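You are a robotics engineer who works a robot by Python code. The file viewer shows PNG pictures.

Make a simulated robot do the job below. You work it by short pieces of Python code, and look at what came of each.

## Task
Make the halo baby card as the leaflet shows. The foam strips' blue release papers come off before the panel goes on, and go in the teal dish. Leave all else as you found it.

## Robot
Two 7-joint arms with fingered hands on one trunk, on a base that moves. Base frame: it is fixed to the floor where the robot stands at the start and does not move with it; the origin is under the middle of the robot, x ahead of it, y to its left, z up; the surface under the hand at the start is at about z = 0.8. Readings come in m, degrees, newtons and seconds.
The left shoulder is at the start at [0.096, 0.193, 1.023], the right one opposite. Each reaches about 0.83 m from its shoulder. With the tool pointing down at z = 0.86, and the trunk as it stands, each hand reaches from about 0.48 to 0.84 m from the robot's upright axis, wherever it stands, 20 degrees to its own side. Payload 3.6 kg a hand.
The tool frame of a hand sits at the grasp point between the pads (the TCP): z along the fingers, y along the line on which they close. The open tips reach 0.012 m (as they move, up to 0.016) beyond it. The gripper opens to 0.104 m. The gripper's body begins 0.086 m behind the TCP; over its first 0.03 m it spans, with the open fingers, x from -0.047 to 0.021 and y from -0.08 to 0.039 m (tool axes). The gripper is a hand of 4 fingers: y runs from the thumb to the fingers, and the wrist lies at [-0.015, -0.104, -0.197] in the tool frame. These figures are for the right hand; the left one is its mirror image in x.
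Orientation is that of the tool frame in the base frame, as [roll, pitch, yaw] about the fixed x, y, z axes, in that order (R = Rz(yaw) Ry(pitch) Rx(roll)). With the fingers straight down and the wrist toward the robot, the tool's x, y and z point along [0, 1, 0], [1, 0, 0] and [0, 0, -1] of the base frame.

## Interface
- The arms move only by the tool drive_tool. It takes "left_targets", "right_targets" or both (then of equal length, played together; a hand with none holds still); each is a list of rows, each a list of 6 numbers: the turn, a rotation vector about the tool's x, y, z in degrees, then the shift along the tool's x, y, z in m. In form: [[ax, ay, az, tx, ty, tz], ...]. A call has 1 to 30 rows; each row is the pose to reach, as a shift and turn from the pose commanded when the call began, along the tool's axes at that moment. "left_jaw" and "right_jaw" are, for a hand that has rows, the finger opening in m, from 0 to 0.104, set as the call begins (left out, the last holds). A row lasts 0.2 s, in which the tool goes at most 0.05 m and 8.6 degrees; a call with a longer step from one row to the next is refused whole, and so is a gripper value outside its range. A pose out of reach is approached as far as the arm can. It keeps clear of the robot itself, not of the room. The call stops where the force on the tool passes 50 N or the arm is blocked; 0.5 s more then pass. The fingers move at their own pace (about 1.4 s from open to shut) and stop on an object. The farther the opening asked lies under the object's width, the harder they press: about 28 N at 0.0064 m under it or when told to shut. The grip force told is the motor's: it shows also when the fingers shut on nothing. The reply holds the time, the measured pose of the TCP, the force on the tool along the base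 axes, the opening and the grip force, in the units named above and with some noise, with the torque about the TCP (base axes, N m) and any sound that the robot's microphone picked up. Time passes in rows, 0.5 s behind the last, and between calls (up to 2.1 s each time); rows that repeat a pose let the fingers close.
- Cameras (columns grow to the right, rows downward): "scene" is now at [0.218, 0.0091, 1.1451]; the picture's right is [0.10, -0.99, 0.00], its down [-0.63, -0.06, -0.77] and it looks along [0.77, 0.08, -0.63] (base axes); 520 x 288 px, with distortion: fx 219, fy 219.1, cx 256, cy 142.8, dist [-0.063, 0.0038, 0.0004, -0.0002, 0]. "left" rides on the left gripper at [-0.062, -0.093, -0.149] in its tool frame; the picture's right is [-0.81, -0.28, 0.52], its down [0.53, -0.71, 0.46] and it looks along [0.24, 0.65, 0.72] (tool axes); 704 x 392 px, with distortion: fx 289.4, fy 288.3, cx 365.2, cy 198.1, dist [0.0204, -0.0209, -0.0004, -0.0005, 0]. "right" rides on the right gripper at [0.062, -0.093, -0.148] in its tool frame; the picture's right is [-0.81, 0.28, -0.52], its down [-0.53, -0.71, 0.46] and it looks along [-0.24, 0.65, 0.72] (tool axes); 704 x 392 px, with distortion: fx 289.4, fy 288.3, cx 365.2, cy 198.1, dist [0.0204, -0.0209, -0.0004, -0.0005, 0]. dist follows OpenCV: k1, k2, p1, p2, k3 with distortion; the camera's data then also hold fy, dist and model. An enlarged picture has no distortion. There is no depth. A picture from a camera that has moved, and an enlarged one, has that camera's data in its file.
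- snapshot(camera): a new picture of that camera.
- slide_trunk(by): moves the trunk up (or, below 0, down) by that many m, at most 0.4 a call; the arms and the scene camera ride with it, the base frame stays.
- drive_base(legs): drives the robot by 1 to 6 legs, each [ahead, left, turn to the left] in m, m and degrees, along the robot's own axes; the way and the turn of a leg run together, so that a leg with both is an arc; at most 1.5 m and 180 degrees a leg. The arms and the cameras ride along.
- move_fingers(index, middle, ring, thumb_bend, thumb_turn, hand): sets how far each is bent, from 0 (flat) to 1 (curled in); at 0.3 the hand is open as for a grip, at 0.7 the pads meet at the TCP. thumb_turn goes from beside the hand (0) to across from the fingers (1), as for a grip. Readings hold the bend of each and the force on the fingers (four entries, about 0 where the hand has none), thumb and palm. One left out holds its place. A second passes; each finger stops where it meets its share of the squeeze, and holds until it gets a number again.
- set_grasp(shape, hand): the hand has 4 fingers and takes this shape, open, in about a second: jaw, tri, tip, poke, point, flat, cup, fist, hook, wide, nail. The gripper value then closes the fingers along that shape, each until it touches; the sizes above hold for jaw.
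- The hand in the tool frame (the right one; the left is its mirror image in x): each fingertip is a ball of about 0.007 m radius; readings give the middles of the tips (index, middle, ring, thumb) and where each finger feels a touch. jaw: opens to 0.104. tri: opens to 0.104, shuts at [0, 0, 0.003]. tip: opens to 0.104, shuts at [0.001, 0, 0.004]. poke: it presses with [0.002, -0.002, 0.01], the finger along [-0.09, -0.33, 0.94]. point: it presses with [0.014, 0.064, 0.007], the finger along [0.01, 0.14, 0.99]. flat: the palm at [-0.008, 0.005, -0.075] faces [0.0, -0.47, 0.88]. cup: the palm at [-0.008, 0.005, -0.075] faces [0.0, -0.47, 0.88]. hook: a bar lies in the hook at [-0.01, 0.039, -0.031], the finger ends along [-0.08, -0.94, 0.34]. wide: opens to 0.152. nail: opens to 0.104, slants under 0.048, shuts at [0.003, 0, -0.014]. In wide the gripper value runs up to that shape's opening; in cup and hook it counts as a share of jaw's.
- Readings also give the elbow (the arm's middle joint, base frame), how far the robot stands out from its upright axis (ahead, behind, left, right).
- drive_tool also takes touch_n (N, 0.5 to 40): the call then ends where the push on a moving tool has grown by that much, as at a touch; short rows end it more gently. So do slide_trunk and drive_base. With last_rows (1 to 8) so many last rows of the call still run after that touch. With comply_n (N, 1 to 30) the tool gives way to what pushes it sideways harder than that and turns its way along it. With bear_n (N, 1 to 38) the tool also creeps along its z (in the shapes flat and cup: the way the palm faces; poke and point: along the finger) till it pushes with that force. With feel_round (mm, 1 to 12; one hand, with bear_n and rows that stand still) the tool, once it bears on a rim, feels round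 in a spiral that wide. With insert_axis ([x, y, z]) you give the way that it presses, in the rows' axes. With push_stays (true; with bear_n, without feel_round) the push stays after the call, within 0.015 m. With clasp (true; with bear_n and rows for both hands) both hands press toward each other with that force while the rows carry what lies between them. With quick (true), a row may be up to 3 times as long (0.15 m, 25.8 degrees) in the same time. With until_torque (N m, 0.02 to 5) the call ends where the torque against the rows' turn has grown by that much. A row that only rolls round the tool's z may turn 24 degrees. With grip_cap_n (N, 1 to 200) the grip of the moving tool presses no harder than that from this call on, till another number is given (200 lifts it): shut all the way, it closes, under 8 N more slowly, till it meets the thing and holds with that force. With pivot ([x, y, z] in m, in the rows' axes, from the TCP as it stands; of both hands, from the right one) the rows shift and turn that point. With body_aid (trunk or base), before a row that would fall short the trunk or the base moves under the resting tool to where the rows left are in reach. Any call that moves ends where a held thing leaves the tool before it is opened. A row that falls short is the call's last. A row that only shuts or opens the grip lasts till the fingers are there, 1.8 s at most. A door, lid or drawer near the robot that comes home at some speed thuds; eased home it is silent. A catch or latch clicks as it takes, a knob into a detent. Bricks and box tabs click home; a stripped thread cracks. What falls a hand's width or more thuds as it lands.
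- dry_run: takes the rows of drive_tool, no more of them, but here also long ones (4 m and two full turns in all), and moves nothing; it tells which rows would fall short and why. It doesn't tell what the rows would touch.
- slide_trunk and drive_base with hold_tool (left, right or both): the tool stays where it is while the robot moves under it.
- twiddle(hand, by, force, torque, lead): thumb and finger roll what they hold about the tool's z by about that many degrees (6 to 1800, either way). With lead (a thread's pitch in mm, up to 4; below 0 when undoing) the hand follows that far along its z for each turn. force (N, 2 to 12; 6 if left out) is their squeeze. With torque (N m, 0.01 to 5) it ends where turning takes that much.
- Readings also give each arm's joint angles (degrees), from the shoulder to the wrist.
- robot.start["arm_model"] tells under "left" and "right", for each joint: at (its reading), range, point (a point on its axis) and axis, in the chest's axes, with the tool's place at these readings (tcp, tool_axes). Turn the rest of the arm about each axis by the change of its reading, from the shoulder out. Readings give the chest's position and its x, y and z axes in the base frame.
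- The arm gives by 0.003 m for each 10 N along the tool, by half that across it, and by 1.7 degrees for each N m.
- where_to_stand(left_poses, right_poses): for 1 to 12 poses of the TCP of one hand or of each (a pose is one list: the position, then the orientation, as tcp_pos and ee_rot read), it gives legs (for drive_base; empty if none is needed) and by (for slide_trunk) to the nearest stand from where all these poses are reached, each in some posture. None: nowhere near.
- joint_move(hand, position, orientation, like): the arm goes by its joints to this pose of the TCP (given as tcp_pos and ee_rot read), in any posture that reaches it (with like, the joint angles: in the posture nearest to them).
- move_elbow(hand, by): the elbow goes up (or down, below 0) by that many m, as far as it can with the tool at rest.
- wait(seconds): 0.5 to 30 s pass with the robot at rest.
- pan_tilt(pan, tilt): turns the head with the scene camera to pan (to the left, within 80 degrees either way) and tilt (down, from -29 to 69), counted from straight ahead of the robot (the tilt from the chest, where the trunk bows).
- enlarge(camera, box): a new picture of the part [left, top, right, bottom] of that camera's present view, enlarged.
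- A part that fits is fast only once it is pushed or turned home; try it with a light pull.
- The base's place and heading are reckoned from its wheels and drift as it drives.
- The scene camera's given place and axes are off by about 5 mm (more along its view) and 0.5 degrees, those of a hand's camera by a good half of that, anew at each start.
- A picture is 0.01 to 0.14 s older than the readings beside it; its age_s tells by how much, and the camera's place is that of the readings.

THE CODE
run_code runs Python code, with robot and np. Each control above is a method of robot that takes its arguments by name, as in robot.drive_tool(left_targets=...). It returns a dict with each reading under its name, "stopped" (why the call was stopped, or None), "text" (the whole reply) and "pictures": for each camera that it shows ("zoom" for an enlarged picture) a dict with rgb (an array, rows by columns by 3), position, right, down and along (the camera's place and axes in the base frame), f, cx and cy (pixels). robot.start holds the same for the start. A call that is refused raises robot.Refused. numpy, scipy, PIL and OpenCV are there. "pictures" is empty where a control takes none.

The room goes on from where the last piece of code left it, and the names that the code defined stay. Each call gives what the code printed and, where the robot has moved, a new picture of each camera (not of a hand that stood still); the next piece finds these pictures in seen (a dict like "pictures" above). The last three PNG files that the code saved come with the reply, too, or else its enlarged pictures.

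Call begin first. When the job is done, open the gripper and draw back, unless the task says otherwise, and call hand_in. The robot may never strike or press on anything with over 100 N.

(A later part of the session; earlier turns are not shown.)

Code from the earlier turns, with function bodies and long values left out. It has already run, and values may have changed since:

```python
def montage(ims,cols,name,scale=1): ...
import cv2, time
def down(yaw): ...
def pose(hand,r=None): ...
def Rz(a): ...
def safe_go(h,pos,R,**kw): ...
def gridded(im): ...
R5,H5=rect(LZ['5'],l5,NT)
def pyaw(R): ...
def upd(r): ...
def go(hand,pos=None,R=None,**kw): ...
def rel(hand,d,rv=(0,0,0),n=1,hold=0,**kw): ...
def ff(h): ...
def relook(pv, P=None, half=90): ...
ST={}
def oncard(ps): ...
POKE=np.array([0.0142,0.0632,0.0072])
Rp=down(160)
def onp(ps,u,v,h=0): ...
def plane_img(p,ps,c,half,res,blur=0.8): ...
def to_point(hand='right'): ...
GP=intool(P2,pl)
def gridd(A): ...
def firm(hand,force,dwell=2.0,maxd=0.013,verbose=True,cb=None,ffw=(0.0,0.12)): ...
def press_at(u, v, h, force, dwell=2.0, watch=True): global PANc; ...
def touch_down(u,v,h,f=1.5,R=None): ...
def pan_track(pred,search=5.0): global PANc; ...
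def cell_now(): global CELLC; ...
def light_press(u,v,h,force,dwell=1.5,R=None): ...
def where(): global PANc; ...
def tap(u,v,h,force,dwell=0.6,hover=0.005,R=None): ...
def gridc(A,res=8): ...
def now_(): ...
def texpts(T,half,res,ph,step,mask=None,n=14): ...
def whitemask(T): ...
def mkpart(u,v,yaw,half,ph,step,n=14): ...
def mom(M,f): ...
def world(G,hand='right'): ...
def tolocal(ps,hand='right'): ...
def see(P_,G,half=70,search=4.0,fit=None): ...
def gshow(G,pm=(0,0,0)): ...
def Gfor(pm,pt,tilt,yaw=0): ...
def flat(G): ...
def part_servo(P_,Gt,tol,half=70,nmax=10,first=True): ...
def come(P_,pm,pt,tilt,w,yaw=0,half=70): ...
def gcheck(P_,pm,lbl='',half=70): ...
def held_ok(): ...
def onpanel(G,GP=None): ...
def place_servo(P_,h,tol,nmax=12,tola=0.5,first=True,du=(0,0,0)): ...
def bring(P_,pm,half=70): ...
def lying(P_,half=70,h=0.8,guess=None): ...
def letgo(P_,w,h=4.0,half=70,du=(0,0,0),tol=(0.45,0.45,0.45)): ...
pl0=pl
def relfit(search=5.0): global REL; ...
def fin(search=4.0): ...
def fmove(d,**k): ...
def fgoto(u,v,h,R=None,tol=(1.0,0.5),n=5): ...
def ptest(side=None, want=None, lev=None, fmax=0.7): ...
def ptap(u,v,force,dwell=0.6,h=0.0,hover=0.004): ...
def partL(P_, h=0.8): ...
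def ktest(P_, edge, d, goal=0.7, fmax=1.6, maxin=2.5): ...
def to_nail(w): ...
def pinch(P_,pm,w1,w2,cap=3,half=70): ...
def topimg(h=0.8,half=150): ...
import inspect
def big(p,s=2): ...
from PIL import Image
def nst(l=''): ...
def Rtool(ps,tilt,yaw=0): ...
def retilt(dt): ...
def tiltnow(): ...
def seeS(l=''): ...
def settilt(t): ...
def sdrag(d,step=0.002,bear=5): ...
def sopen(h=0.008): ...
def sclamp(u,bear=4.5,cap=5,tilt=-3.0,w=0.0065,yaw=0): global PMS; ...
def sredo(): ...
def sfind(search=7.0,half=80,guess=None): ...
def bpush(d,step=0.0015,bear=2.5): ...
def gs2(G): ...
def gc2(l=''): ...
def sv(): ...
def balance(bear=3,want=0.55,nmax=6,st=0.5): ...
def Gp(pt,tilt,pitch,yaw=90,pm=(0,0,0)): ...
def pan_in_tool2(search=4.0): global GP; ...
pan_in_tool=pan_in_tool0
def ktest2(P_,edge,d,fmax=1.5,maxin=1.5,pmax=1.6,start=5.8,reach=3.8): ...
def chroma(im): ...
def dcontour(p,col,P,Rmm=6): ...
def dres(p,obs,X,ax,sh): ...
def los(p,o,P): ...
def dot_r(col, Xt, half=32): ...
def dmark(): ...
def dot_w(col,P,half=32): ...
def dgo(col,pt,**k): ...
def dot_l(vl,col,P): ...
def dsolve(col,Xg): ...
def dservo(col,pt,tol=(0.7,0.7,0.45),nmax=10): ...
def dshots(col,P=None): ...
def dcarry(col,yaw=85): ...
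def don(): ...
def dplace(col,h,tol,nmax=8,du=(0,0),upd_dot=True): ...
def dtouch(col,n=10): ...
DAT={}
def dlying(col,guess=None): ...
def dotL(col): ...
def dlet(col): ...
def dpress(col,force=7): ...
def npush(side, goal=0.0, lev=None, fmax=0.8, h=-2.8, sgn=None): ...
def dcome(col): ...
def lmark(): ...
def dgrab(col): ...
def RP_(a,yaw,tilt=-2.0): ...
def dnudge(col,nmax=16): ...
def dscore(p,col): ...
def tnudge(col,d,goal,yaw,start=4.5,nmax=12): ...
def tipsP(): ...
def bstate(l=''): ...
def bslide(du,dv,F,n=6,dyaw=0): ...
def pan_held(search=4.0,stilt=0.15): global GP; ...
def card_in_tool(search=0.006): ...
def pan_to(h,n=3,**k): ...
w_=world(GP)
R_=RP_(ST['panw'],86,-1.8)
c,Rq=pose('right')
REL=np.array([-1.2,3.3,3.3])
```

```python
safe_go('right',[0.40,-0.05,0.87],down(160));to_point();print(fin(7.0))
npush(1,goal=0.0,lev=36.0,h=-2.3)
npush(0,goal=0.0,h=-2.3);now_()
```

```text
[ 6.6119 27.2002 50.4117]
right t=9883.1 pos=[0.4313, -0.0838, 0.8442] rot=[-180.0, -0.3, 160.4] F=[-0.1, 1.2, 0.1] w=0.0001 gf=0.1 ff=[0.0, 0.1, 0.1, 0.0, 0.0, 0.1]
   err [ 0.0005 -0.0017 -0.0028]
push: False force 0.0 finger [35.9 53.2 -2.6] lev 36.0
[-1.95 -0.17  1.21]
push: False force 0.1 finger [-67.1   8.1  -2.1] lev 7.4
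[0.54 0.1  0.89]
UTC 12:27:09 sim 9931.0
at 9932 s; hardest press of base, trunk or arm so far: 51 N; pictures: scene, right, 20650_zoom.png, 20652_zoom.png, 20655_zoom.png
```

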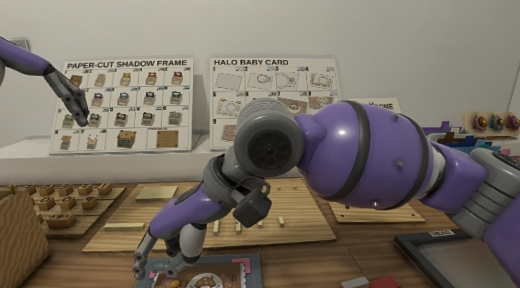

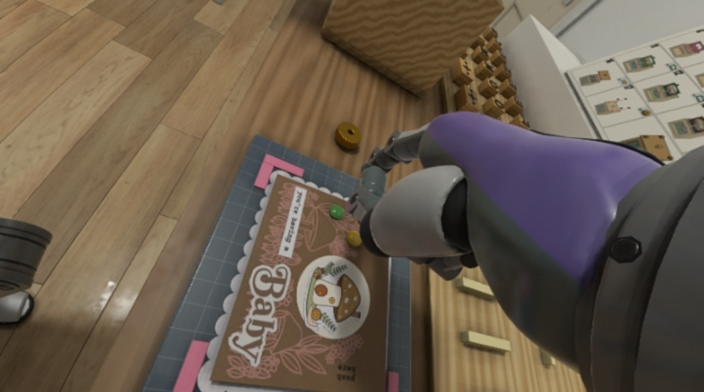

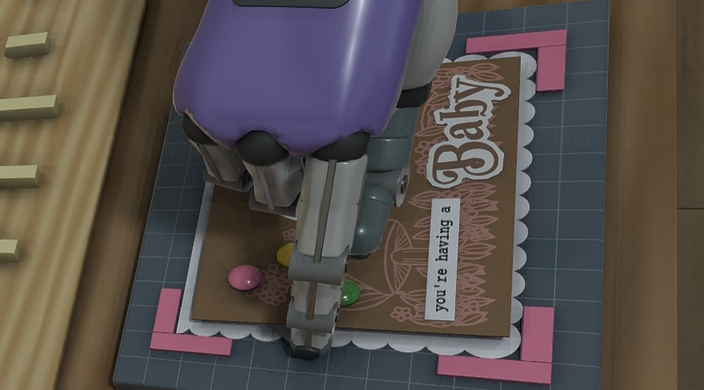

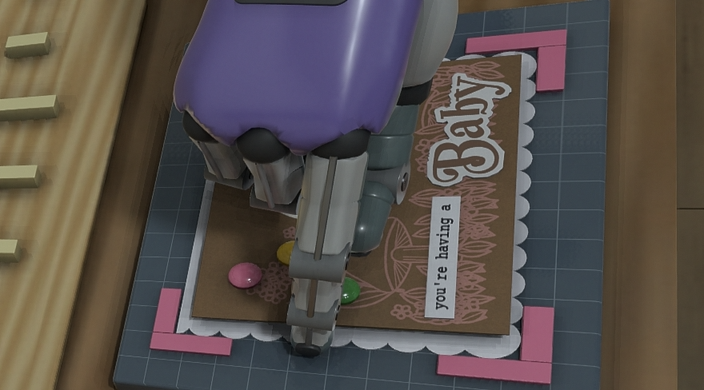

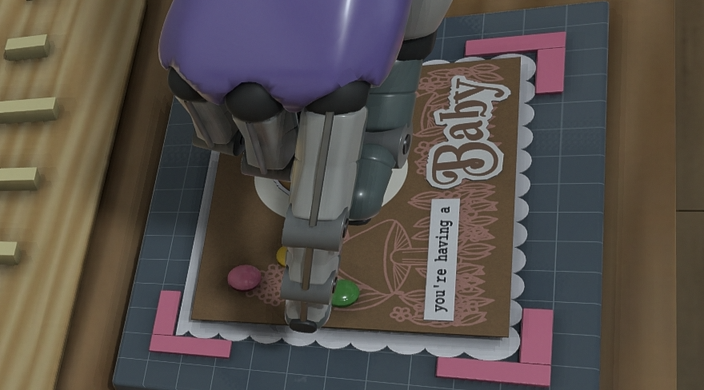

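```python
fin(6.0);DAT['green']=np.array([-49.3,-0.1]);dpress('green',6);fin(6.0)
for (uu,vv,hh) in ((-16,-8,0),(-30,-40,0),(30,-39,0.8),(46,39,0),(-30,38,0),(-54,-14,0)):
    rel('right',[0,0,0.004],n=1);ptap(uu,vv,9,dwell=1.0,h=hh,hover=0.006)
rel('right',[0,0,0.025],n=3);fin(6.0);print(relfit().round(2));now_()
```

```text
right t=9935.4 pos=[0.3787, 0.0067, 0.8434] rot=[179.9, -0.2, 160.3] F=[0.1, -0.7, -0.4] w=0.0001 gf=0.0 ff=[0.0, 0.0, 0.0, 0.0, 0.0, 0.0]
   err [0.0009 0.002  0.0032]
[-48.5    0.19   7.77]
[0.1 0.8 5.8] [0.0138, 0.0635, 0.0048] [] [-48.5   0.6   3.9]
green [-49.3   -0.37] [-0.1  -0.47] [ 0.15 -0.17  0.92]
(-16, -8) [-0.4  0.3  9.8]; (-30, -40) [-0.9 -1.2  8.5]; (30, -39) [-0.1 -0.5  8. ]; (46, 39) [-0.6 -1.8  9.8]; right t=10006.5 pos=[0.4165, -0.0181, 0.8286] rot=[179.9, 0.3, 160.1] F=[-0.2, 0.5, 0.2] w=0.096 gf=0.0 ff=[0.0, 0.0, 0.0, 0.1, 0.0, 0.1]
   err [ 0.0026  0.0022 -0.0003]
(-30, 38) [ 0.3 -1.1  8.7]; right t=10017.4 pos=[0.3621, 0.0088, 0.8318] rot=[-180.0, -0.1, 160.0] F=[-0.2, 0.2, 1.2] w=0.096 gf=0.1 ff=[0.0, 0.0, 0.1, 0.0, 0.1, 0.0]
   err [-0.0028 -0.0006  0.0029]
(-54, -14) [-0.8 -2.2  9.3]; [ 2.46 -0.35  0.77]
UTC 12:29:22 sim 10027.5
at 10029 s; hardest press of base, trunk or arm so far: 51 N; pictures: scene, right, 20676_zoom.png, 20732_zoom.png, 20733_zoom.png
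```

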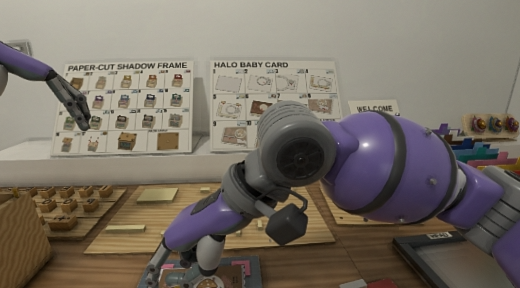

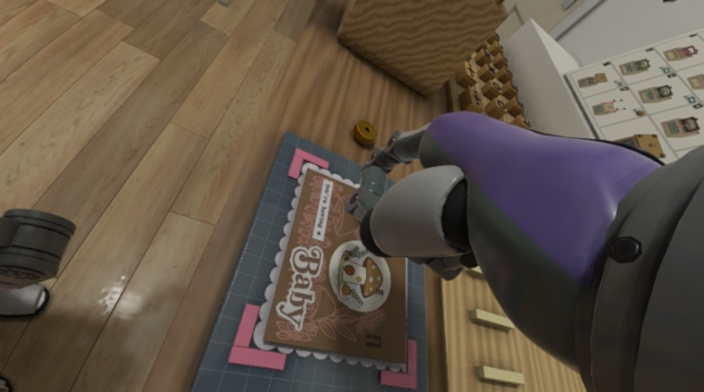

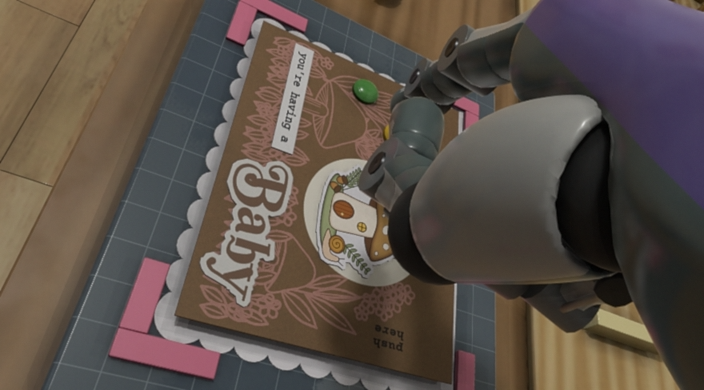

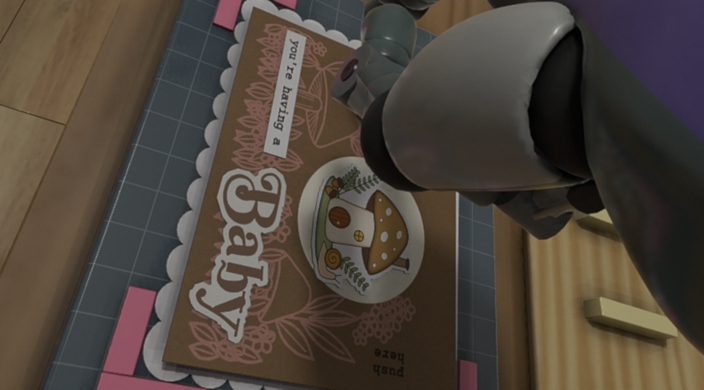

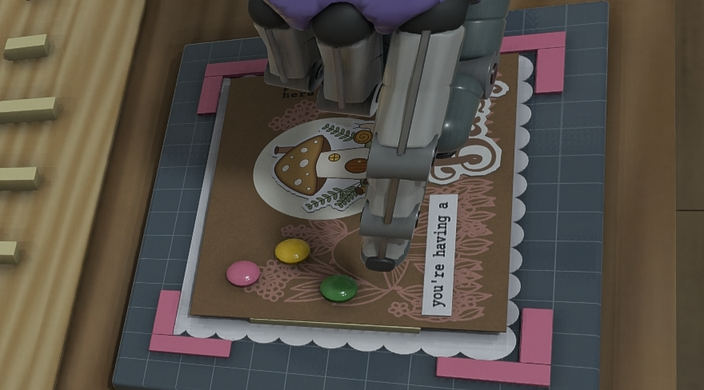

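```python
go('right',onp(ST['panw'],40,-10,35)-Rp@POKE,Rp);fin(7.0)
print(ptest(0),REL.round(2));now_()
```

```text
right t=10035.6 pos=[0.3498, -0.1144, 0.8293] rot=[180.0, 0.0, 160.0] F=[-0.1, 0.2, -0.6] w=0.0961 gf=0.0 ff=[0.1, 0.0, 0.1, 0.0, 0.0, 0.0]
   err [ 0.0008  0.0013 -0.0028]
test: loose force 0.2 moved 2.56 finger [ 69.6 -14.9  -2.9] None now [-0.15 -0.44 -0.09]
False [-0.15 -0.44 -0.09]
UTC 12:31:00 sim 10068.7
at 10070 s; hardest press of base, trunk or arm so far: 51 N; pictures: scene, right, 20772_zoom.png, 20775_zoom.png, 20776_zoom.png
```

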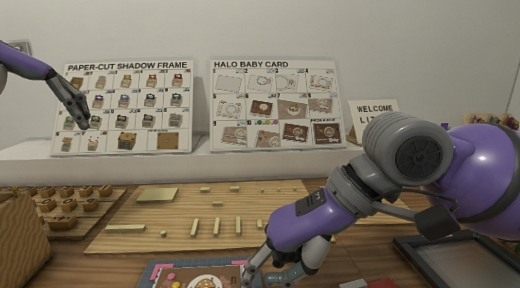

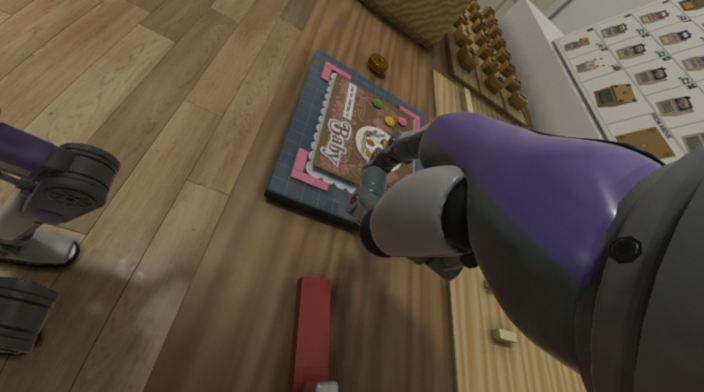

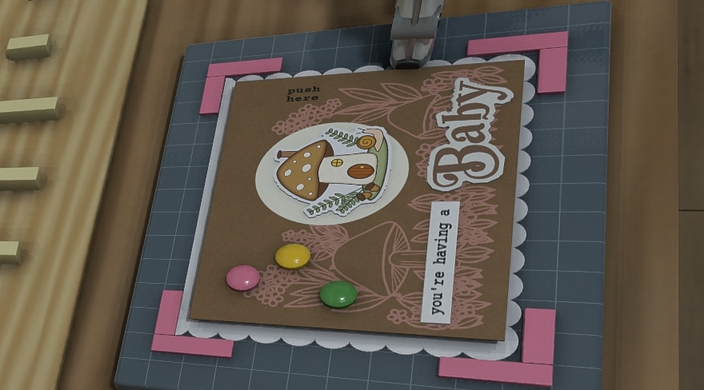

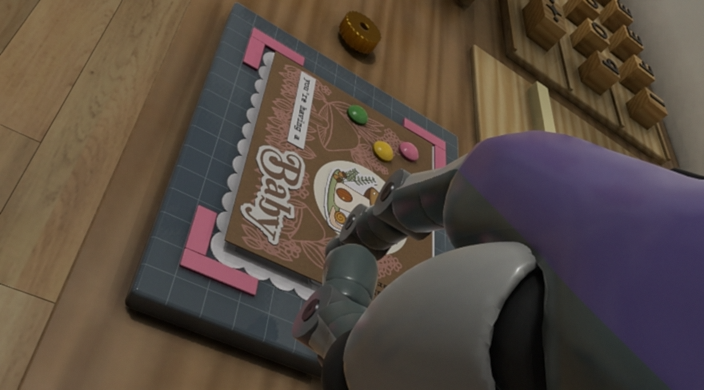

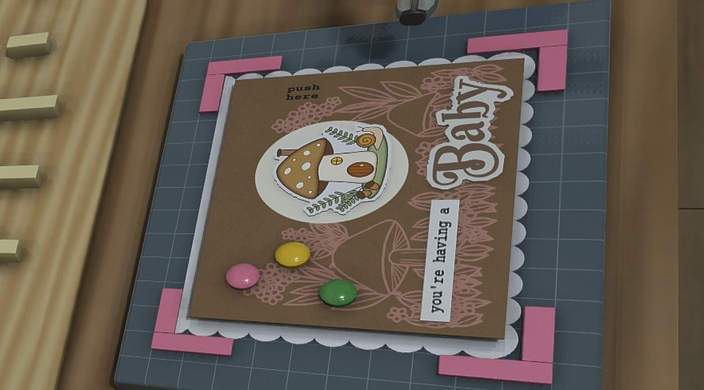

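```python
def ispose(v):
    try: return isinstance(v,(tuple,list)) and len(v)==2 and np.shape(v[0])==(3,) and np.shape(v[1])==(3,3)
    except: return False
for k,v in list(globals().items())+[('ST.'+k,v) for k,v in ST.items()]:
    vs=[v] if ispose(v) else [x for x in v if ispose(x)] if isinstance(v,(list,tuple)) and len(v)<12 else [x for x in v.values() if ispose(x)] if isinstance(v,dict) and k!='ST' and len(v)<12 else []
    for x in vs:
        o=oncard(x)
        if np.abs(o[0][:2]).max()<70 and abs(o[0][2])<8: print(k,np.round(o[0],1),round(o[1],1),end=' | ')
print()
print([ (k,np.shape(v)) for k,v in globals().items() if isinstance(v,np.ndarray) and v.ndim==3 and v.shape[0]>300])
import os; print(sorted([f for f in os.listdir('.') if not f[0].isdigit()])[:60])
```

```text
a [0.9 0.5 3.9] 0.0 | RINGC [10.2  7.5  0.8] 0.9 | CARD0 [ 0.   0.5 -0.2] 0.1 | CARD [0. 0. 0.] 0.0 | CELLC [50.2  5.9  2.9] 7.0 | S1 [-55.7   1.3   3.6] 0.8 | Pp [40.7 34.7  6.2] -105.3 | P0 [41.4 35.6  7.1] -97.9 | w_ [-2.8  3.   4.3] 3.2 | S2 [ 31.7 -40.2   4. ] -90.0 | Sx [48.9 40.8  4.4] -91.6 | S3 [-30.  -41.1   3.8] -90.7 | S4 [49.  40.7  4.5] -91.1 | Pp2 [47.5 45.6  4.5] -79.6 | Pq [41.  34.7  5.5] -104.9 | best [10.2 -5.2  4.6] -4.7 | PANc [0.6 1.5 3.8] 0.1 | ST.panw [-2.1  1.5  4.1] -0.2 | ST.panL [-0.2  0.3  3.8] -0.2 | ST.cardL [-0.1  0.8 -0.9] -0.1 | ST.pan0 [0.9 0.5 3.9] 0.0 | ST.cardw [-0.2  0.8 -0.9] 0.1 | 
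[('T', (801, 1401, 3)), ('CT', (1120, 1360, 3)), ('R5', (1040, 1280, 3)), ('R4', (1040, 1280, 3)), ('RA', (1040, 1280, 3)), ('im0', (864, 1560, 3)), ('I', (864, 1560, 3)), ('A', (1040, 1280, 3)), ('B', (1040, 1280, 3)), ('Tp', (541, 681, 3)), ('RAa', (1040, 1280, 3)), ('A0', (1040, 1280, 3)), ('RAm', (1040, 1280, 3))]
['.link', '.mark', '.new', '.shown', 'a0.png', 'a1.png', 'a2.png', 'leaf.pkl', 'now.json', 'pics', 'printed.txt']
at 10070 s; hardest press of base, trunk or arm so far: 51 N; pictures: none, as the robot has not moved
```

```python
src=inspect.getsource(npush).replace("st_=np.clip(left*0.5,0.4,0.8) if","st_=np.clip(left*0.5,0.4,smax) if").replace("sgn=None)","sgn=None,smax=0.8)")
exec(src)
npush(1,goal=-9.5,lev=-2.0,h=-2.0,sgn=-1,smax=1.6)
safe_go('right',[0.40,-0.14,0.885],down(140));print(relfit().round(2))
C=ST['cardL'];v_=relook(pl0,onp(C,0,40,4),100)
T=plane_img(v_,(onp(C,0,0,4.0),C[1]),(0,35),(75,22),0.11)
for uu in range(-70,71,10): cv2.line(T,(int((uu+75)/0.11),0),(int((uu+75)/0.11),12),(255,0,0),1)
for vv in range(15,57,5): cv2.line(T,(0,int((57-vv)/0.11)),(12,int((57-vv)/0.11)),(255,0,0),1)
Image.fromarray(T).save('a0.png');Image.fromarray(gridded(np.asarray(R5))).save('a1.png');now_()
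```

```text
push: False force 0.1 finger [-0.9 46.6 -3.9] lev -2.0
[-0.97 -9.75 -0.04]
[-0.98 -9.74 -0.04]
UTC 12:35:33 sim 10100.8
at 10102 s; hardest press of base, trunk or arm so far: 51 N; pictures: scene, right, a0.png, a1.png
```

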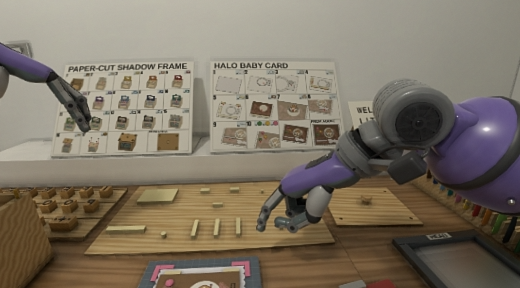

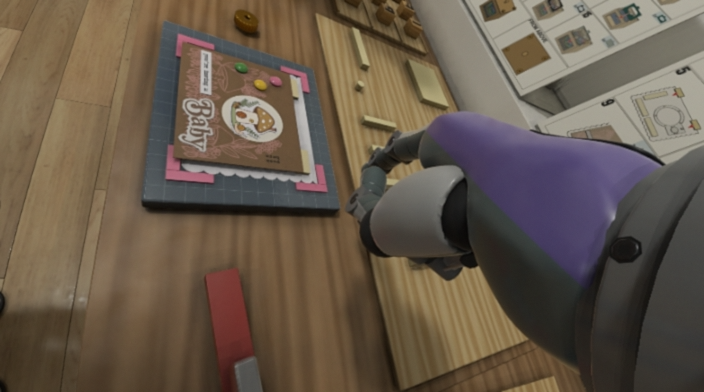

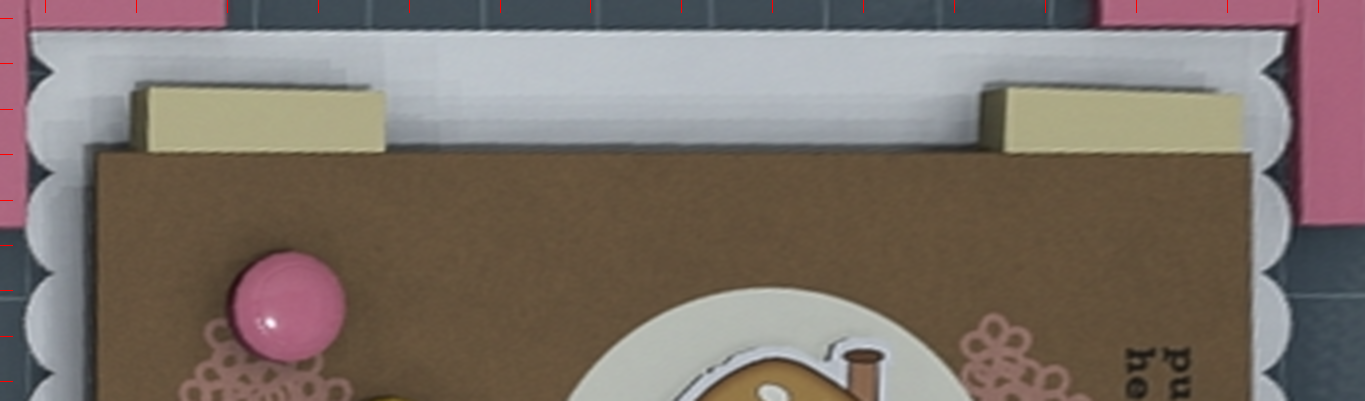

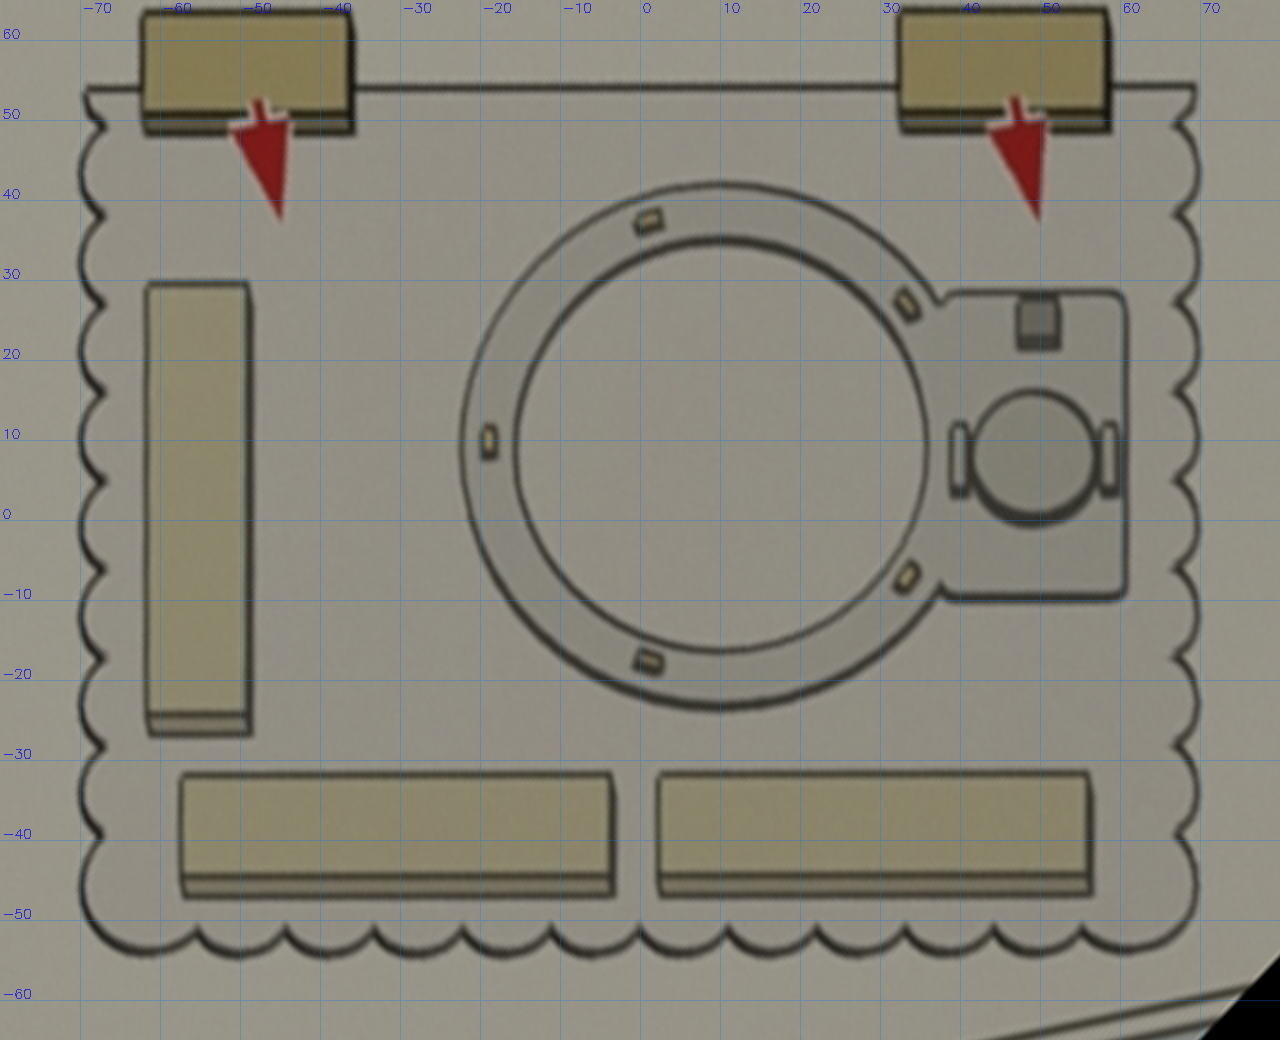

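```python
import inspect
print(now_())
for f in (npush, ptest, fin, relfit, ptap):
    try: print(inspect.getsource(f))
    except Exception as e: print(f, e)
print(REL, ST['panw'])
```

```text
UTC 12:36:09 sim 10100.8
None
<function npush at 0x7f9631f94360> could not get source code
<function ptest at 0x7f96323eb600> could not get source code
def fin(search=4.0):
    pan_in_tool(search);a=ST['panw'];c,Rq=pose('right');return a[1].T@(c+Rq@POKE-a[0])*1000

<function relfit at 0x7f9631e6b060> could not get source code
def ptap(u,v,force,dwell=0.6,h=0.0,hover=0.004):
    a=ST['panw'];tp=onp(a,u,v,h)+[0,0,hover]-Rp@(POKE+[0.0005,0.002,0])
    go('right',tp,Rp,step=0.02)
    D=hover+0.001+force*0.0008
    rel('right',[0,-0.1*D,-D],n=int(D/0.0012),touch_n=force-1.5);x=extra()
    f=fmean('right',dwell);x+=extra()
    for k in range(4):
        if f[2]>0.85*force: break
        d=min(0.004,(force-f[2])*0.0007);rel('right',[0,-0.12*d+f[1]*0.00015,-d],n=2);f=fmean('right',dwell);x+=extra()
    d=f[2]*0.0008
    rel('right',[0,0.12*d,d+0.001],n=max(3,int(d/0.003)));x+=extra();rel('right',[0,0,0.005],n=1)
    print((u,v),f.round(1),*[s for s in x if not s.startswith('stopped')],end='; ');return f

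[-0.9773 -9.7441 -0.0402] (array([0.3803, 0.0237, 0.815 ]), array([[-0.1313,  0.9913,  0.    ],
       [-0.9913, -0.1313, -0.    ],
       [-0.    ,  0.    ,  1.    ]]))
at 10102 s; hardest press of base, trunk or arm so far: 51 N; pictures: none, as the robot has not moved
```

```python
from PIL import Image
r=robot.snapshot(camera='scene');Image.fromarray(r['pictures']['scene']['rgb']).resize((1040,576)).save('a0.png')
r=robot.snapshot(camera='left');Image.fromarray(r['pictures']['left']['rgb']).resize((1408,784)).save('a1.png')
r=robot.snapshot(camera='right');Image.fromarray(r['pictures']['right']['rgb']).resize((1408,784)).save('a2.png')
import os
print([f for f in os.listdir('.') if f.endswith('.png') or f.endswith('.npy')])
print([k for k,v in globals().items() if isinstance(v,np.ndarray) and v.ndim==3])
```

```text
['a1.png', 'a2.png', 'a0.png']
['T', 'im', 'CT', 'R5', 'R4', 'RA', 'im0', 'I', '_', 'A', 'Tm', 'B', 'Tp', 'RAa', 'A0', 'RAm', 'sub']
at 10106 s; hardest press of base, trunk or arm so far: 51 N; pictures: a0.png, a1.png, a2.png
```

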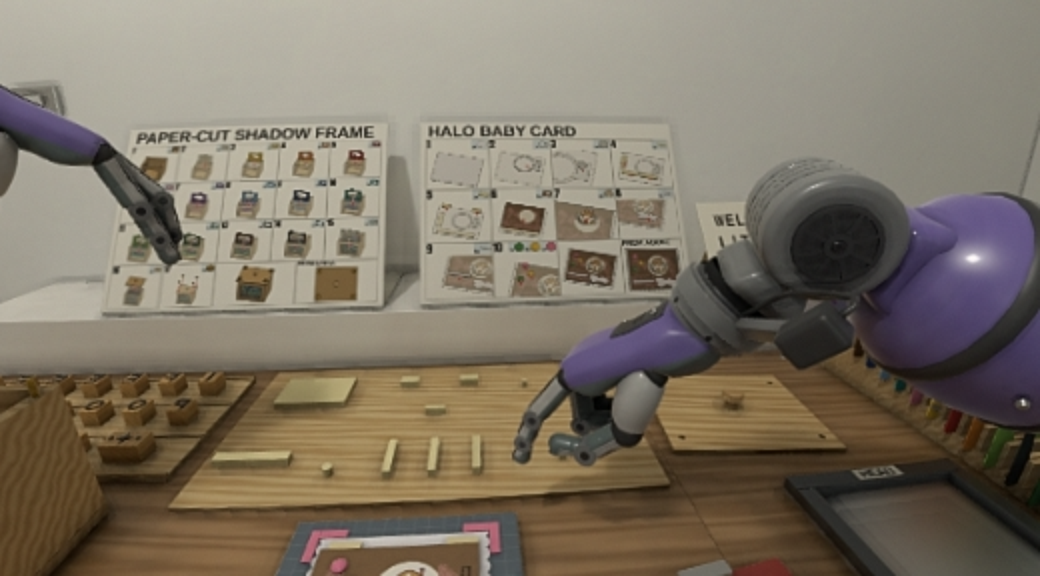

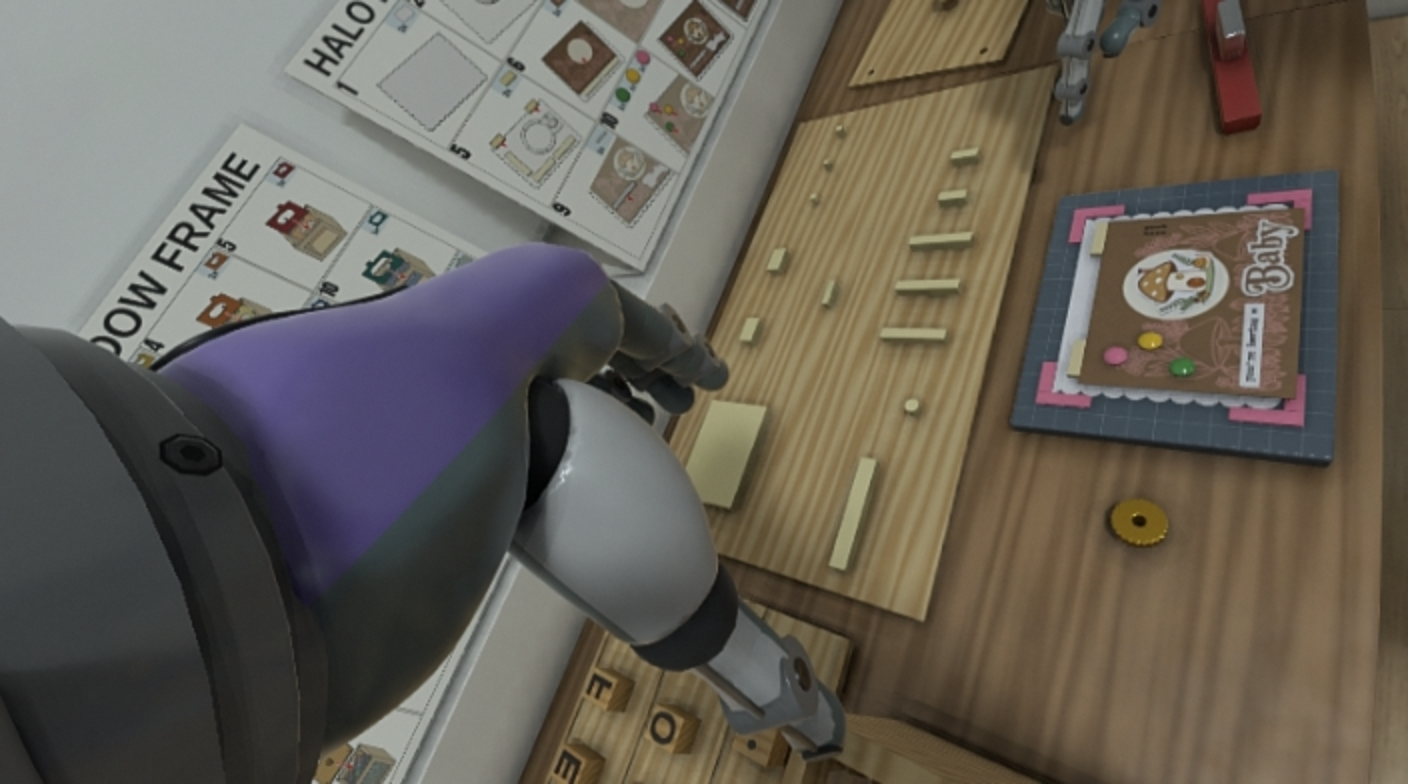

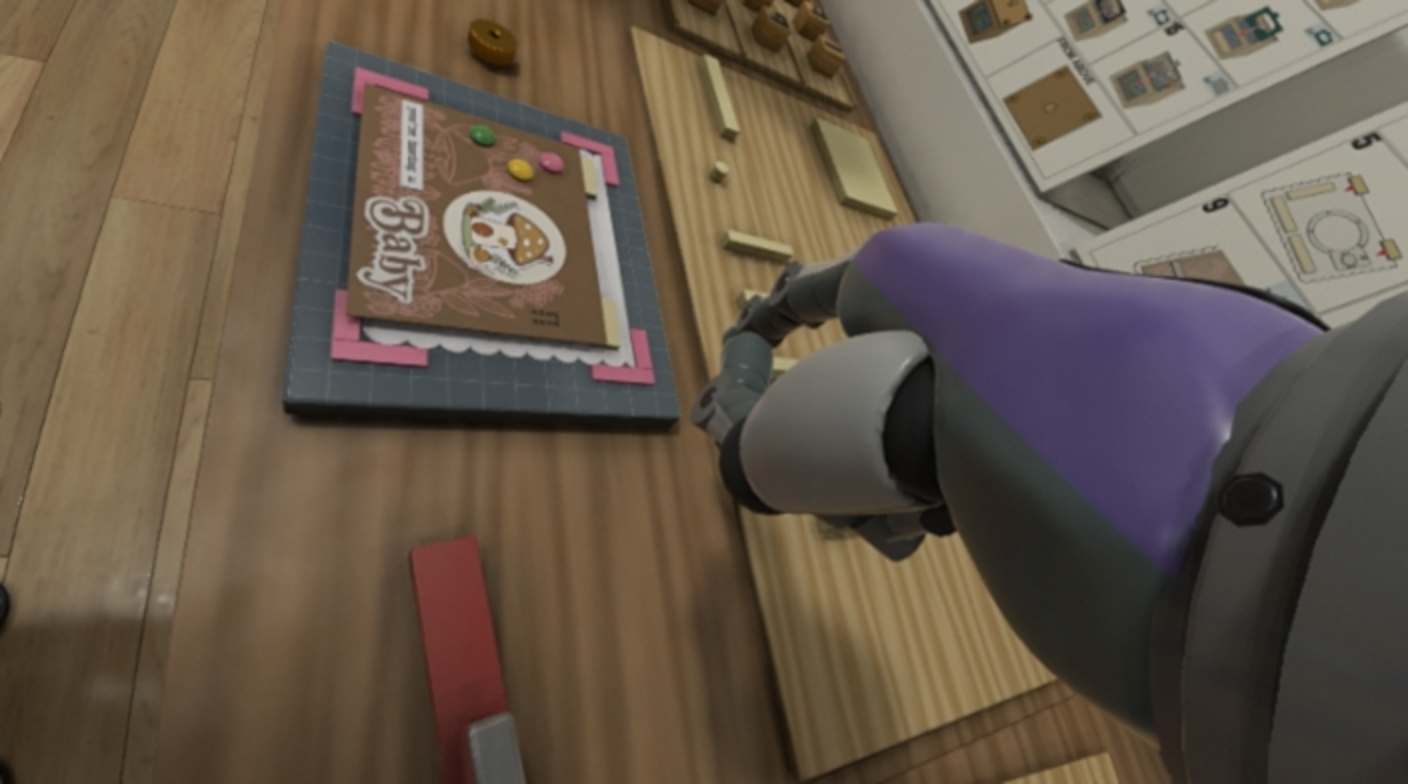

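```python
for i,b in enumerate([[208,66,278,122],[262,66,342,122],[208,104,345,156]]):
    r=robot.enlarge(camera='scene',box=b);p=r['pictures']['zoom']['rgb'];print(p.shape)
    Image.fromarray(p).resize((p.shape[1]*2,p.shape[0]*2),Image.LANCZOS).save(f'a{i}.png')
```

```text
(289, 520, 3)
(289, 520, 3)
(289, 520, 3)
at 10110 s; hardest press of base, trunk or arm so far: 51 N; pictures: a0.png, a1.png, a2.png
```

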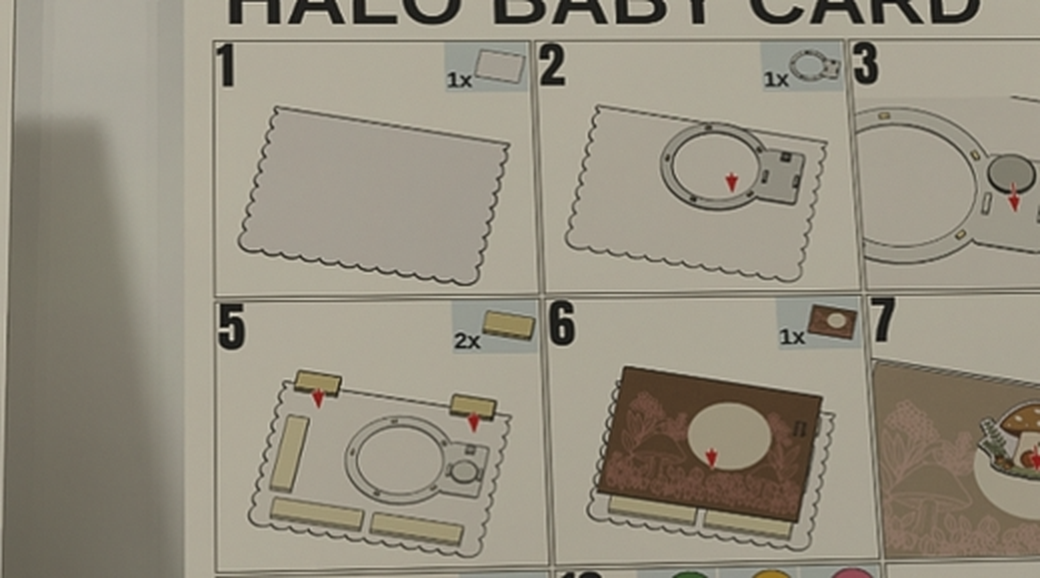

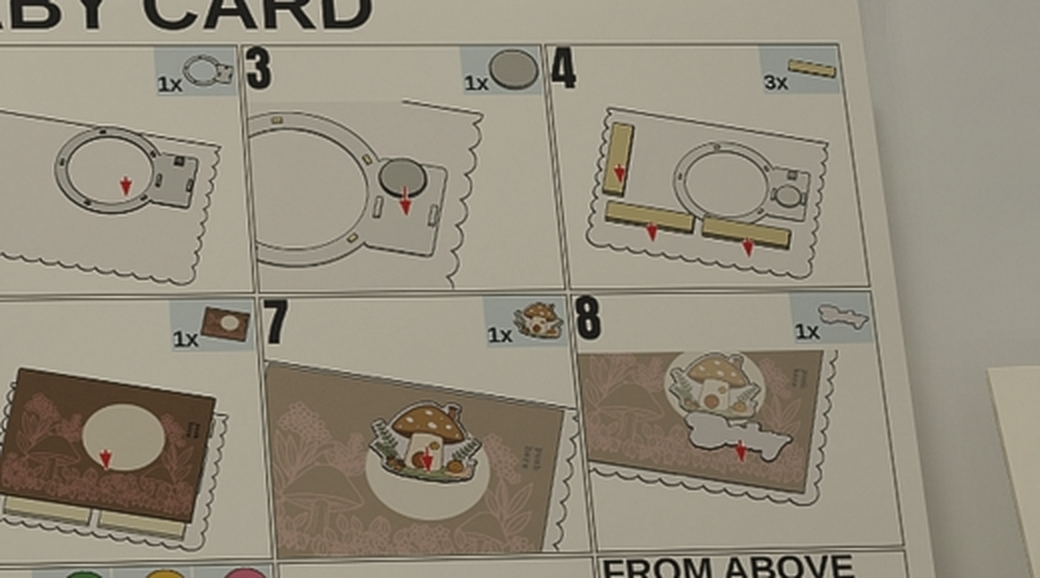

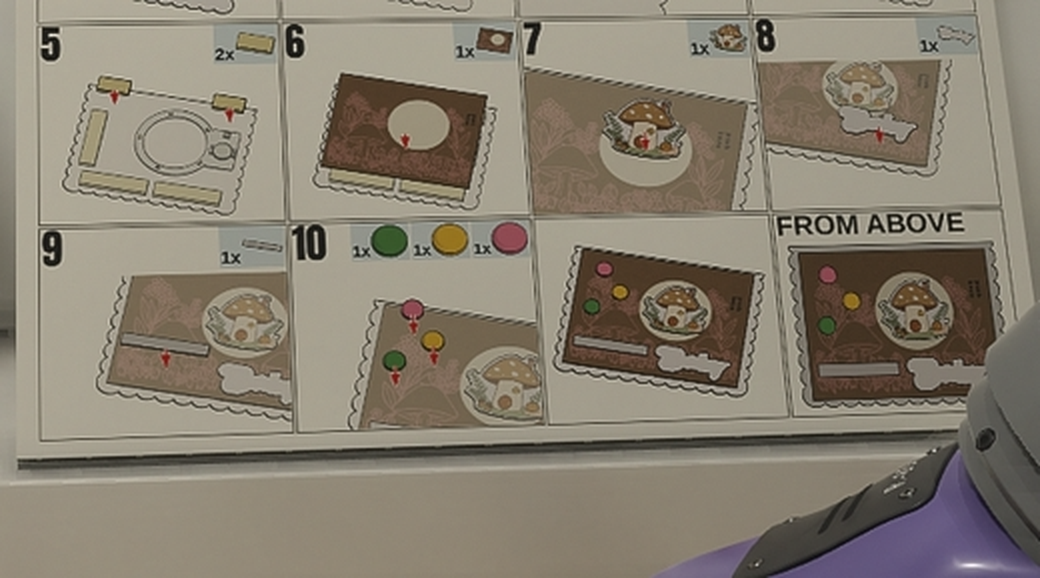

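```python
np.set_printoptions(precision=4,suppress=True,linewidth=160)
for k,v in ST.items():
    s=str(v).replace('\n',' ');print(k,s[:200])
import types
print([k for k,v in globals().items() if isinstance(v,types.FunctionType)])
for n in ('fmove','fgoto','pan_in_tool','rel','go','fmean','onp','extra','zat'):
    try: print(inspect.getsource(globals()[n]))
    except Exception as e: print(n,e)
```

```text
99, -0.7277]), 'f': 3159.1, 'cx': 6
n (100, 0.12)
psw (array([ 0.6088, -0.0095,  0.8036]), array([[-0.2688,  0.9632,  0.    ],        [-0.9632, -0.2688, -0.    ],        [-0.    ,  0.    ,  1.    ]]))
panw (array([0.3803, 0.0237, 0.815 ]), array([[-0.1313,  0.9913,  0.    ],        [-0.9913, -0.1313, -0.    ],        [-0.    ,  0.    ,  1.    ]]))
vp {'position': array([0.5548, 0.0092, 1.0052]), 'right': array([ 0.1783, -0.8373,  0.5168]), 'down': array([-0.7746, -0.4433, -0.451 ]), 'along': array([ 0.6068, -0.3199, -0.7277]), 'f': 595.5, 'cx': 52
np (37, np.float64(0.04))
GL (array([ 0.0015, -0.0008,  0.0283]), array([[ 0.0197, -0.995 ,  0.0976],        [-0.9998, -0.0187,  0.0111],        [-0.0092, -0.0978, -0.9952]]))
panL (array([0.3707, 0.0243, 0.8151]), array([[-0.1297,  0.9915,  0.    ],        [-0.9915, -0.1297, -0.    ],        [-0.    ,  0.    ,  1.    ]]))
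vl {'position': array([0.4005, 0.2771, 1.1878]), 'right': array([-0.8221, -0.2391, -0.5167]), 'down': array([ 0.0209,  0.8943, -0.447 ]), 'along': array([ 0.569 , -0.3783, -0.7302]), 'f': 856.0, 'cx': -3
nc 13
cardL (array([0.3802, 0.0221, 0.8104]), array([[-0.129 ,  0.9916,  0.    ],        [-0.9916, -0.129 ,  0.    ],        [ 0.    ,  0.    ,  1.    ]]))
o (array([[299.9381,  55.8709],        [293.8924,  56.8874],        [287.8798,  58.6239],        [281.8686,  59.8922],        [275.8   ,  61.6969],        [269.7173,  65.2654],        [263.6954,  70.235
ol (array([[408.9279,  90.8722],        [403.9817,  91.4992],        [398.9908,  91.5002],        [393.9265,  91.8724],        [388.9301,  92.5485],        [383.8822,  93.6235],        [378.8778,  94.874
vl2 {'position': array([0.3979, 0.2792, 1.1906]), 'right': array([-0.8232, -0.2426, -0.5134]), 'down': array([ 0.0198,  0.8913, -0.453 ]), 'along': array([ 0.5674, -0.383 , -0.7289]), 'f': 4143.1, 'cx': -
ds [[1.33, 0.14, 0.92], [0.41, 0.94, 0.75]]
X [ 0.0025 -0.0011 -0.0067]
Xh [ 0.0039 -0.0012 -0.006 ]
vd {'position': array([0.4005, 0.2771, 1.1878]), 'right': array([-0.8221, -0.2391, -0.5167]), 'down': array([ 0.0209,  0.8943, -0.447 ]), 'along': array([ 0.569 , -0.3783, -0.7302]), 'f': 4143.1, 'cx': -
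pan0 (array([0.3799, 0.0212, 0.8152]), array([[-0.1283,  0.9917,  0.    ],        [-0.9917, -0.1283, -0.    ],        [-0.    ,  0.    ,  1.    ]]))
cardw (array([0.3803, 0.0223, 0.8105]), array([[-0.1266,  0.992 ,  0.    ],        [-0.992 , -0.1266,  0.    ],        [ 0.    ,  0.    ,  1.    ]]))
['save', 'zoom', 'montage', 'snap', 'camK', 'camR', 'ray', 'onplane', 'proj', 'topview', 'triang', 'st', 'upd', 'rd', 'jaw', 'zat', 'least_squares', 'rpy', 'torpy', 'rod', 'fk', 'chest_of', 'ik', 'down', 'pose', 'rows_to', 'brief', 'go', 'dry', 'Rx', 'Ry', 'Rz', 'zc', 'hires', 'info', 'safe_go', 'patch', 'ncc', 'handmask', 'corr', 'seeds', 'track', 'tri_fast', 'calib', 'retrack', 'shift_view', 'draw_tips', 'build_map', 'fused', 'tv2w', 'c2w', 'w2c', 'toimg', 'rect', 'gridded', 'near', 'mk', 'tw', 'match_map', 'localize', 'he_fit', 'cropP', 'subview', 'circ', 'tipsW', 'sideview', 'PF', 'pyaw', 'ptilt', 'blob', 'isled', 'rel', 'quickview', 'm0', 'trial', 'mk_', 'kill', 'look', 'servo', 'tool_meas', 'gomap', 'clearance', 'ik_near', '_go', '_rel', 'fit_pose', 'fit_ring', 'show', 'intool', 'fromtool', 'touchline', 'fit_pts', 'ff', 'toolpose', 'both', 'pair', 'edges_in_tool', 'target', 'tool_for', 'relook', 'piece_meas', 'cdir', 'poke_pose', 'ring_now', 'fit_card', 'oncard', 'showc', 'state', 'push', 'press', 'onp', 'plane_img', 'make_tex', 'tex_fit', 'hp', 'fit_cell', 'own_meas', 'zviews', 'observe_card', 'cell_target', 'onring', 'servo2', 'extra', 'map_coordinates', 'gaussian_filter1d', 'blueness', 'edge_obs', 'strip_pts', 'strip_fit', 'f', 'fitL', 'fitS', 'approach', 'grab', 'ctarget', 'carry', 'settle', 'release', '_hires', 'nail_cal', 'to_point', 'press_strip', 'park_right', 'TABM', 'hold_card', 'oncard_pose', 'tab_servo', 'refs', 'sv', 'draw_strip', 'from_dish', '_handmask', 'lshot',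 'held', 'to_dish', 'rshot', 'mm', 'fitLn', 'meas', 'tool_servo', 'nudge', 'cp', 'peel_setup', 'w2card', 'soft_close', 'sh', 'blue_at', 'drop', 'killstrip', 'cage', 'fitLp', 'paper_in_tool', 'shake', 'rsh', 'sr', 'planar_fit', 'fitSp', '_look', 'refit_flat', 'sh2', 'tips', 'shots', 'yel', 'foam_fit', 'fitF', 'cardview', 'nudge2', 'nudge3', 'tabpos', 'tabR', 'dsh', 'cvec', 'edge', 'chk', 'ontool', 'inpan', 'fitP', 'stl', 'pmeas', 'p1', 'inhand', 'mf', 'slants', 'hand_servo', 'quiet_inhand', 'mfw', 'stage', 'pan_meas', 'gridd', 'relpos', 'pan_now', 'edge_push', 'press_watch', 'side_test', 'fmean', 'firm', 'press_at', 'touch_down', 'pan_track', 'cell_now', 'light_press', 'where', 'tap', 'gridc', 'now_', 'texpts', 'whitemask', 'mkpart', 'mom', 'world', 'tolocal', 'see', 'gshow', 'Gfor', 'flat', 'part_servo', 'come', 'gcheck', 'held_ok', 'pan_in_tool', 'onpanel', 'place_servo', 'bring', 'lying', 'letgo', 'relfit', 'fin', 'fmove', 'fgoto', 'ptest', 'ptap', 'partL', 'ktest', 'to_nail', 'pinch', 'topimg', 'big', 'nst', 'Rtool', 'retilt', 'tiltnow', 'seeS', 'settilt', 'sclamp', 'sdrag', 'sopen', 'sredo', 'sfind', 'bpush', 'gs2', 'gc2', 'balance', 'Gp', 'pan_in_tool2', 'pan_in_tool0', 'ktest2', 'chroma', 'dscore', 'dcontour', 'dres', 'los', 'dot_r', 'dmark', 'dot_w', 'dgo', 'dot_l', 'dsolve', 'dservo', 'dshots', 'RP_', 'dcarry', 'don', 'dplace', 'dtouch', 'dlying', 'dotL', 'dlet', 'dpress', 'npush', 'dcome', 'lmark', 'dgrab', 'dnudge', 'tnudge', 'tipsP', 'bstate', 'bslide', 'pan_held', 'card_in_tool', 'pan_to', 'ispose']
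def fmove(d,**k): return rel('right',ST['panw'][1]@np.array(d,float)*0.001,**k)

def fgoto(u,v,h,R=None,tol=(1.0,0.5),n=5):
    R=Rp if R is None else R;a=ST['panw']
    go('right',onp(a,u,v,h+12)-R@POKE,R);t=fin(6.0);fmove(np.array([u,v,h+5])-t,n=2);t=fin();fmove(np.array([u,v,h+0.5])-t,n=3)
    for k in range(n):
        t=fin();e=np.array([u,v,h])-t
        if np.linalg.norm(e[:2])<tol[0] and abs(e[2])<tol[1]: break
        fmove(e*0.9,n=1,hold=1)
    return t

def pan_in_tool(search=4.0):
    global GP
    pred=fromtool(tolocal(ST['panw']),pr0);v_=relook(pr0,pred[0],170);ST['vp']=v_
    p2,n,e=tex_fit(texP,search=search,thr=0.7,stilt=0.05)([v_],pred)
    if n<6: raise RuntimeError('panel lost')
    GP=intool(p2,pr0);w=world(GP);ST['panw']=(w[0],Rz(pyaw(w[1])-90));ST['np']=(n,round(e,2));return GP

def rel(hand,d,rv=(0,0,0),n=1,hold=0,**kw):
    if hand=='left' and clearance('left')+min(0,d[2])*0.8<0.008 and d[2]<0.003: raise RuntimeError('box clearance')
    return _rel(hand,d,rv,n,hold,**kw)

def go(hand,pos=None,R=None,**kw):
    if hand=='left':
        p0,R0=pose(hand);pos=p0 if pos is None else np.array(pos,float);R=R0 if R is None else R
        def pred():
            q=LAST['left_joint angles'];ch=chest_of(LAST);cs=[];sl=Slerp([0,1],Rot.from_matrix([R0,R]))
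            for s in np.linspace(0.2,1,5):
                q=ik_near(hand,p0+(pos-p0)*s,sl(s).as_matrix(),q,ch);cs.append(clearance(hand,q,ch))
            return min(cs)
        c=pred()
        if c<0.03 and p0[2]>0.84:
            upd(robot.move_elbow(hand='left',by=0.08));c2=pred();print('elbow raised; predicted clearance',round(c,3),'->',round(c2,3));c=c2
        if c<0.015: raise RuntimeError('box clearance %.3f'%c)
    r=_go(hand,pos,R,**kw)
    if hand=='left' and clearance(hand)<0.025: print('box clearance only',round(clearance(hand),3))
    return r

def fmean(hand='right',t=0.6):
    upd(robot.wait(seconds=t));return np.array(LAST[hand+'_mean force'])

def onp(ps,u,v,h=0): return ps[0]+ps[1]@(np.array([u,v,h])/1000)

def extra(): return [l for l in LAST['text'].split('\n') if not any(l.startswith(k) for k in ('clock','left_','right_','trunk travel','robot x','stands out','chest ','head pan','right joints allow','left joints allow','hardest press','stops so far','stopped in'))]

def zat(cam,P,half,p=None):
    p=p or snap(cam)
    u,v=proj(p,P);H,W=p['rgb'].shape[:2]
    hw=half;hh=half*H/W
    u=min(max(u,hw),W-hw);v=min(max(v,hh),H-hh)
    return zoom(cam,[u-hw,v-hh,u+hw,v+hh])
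at 10110 s; hardest press of base, trunk or arm so far: 51 N; pictures: none, as the robot has not moved
```

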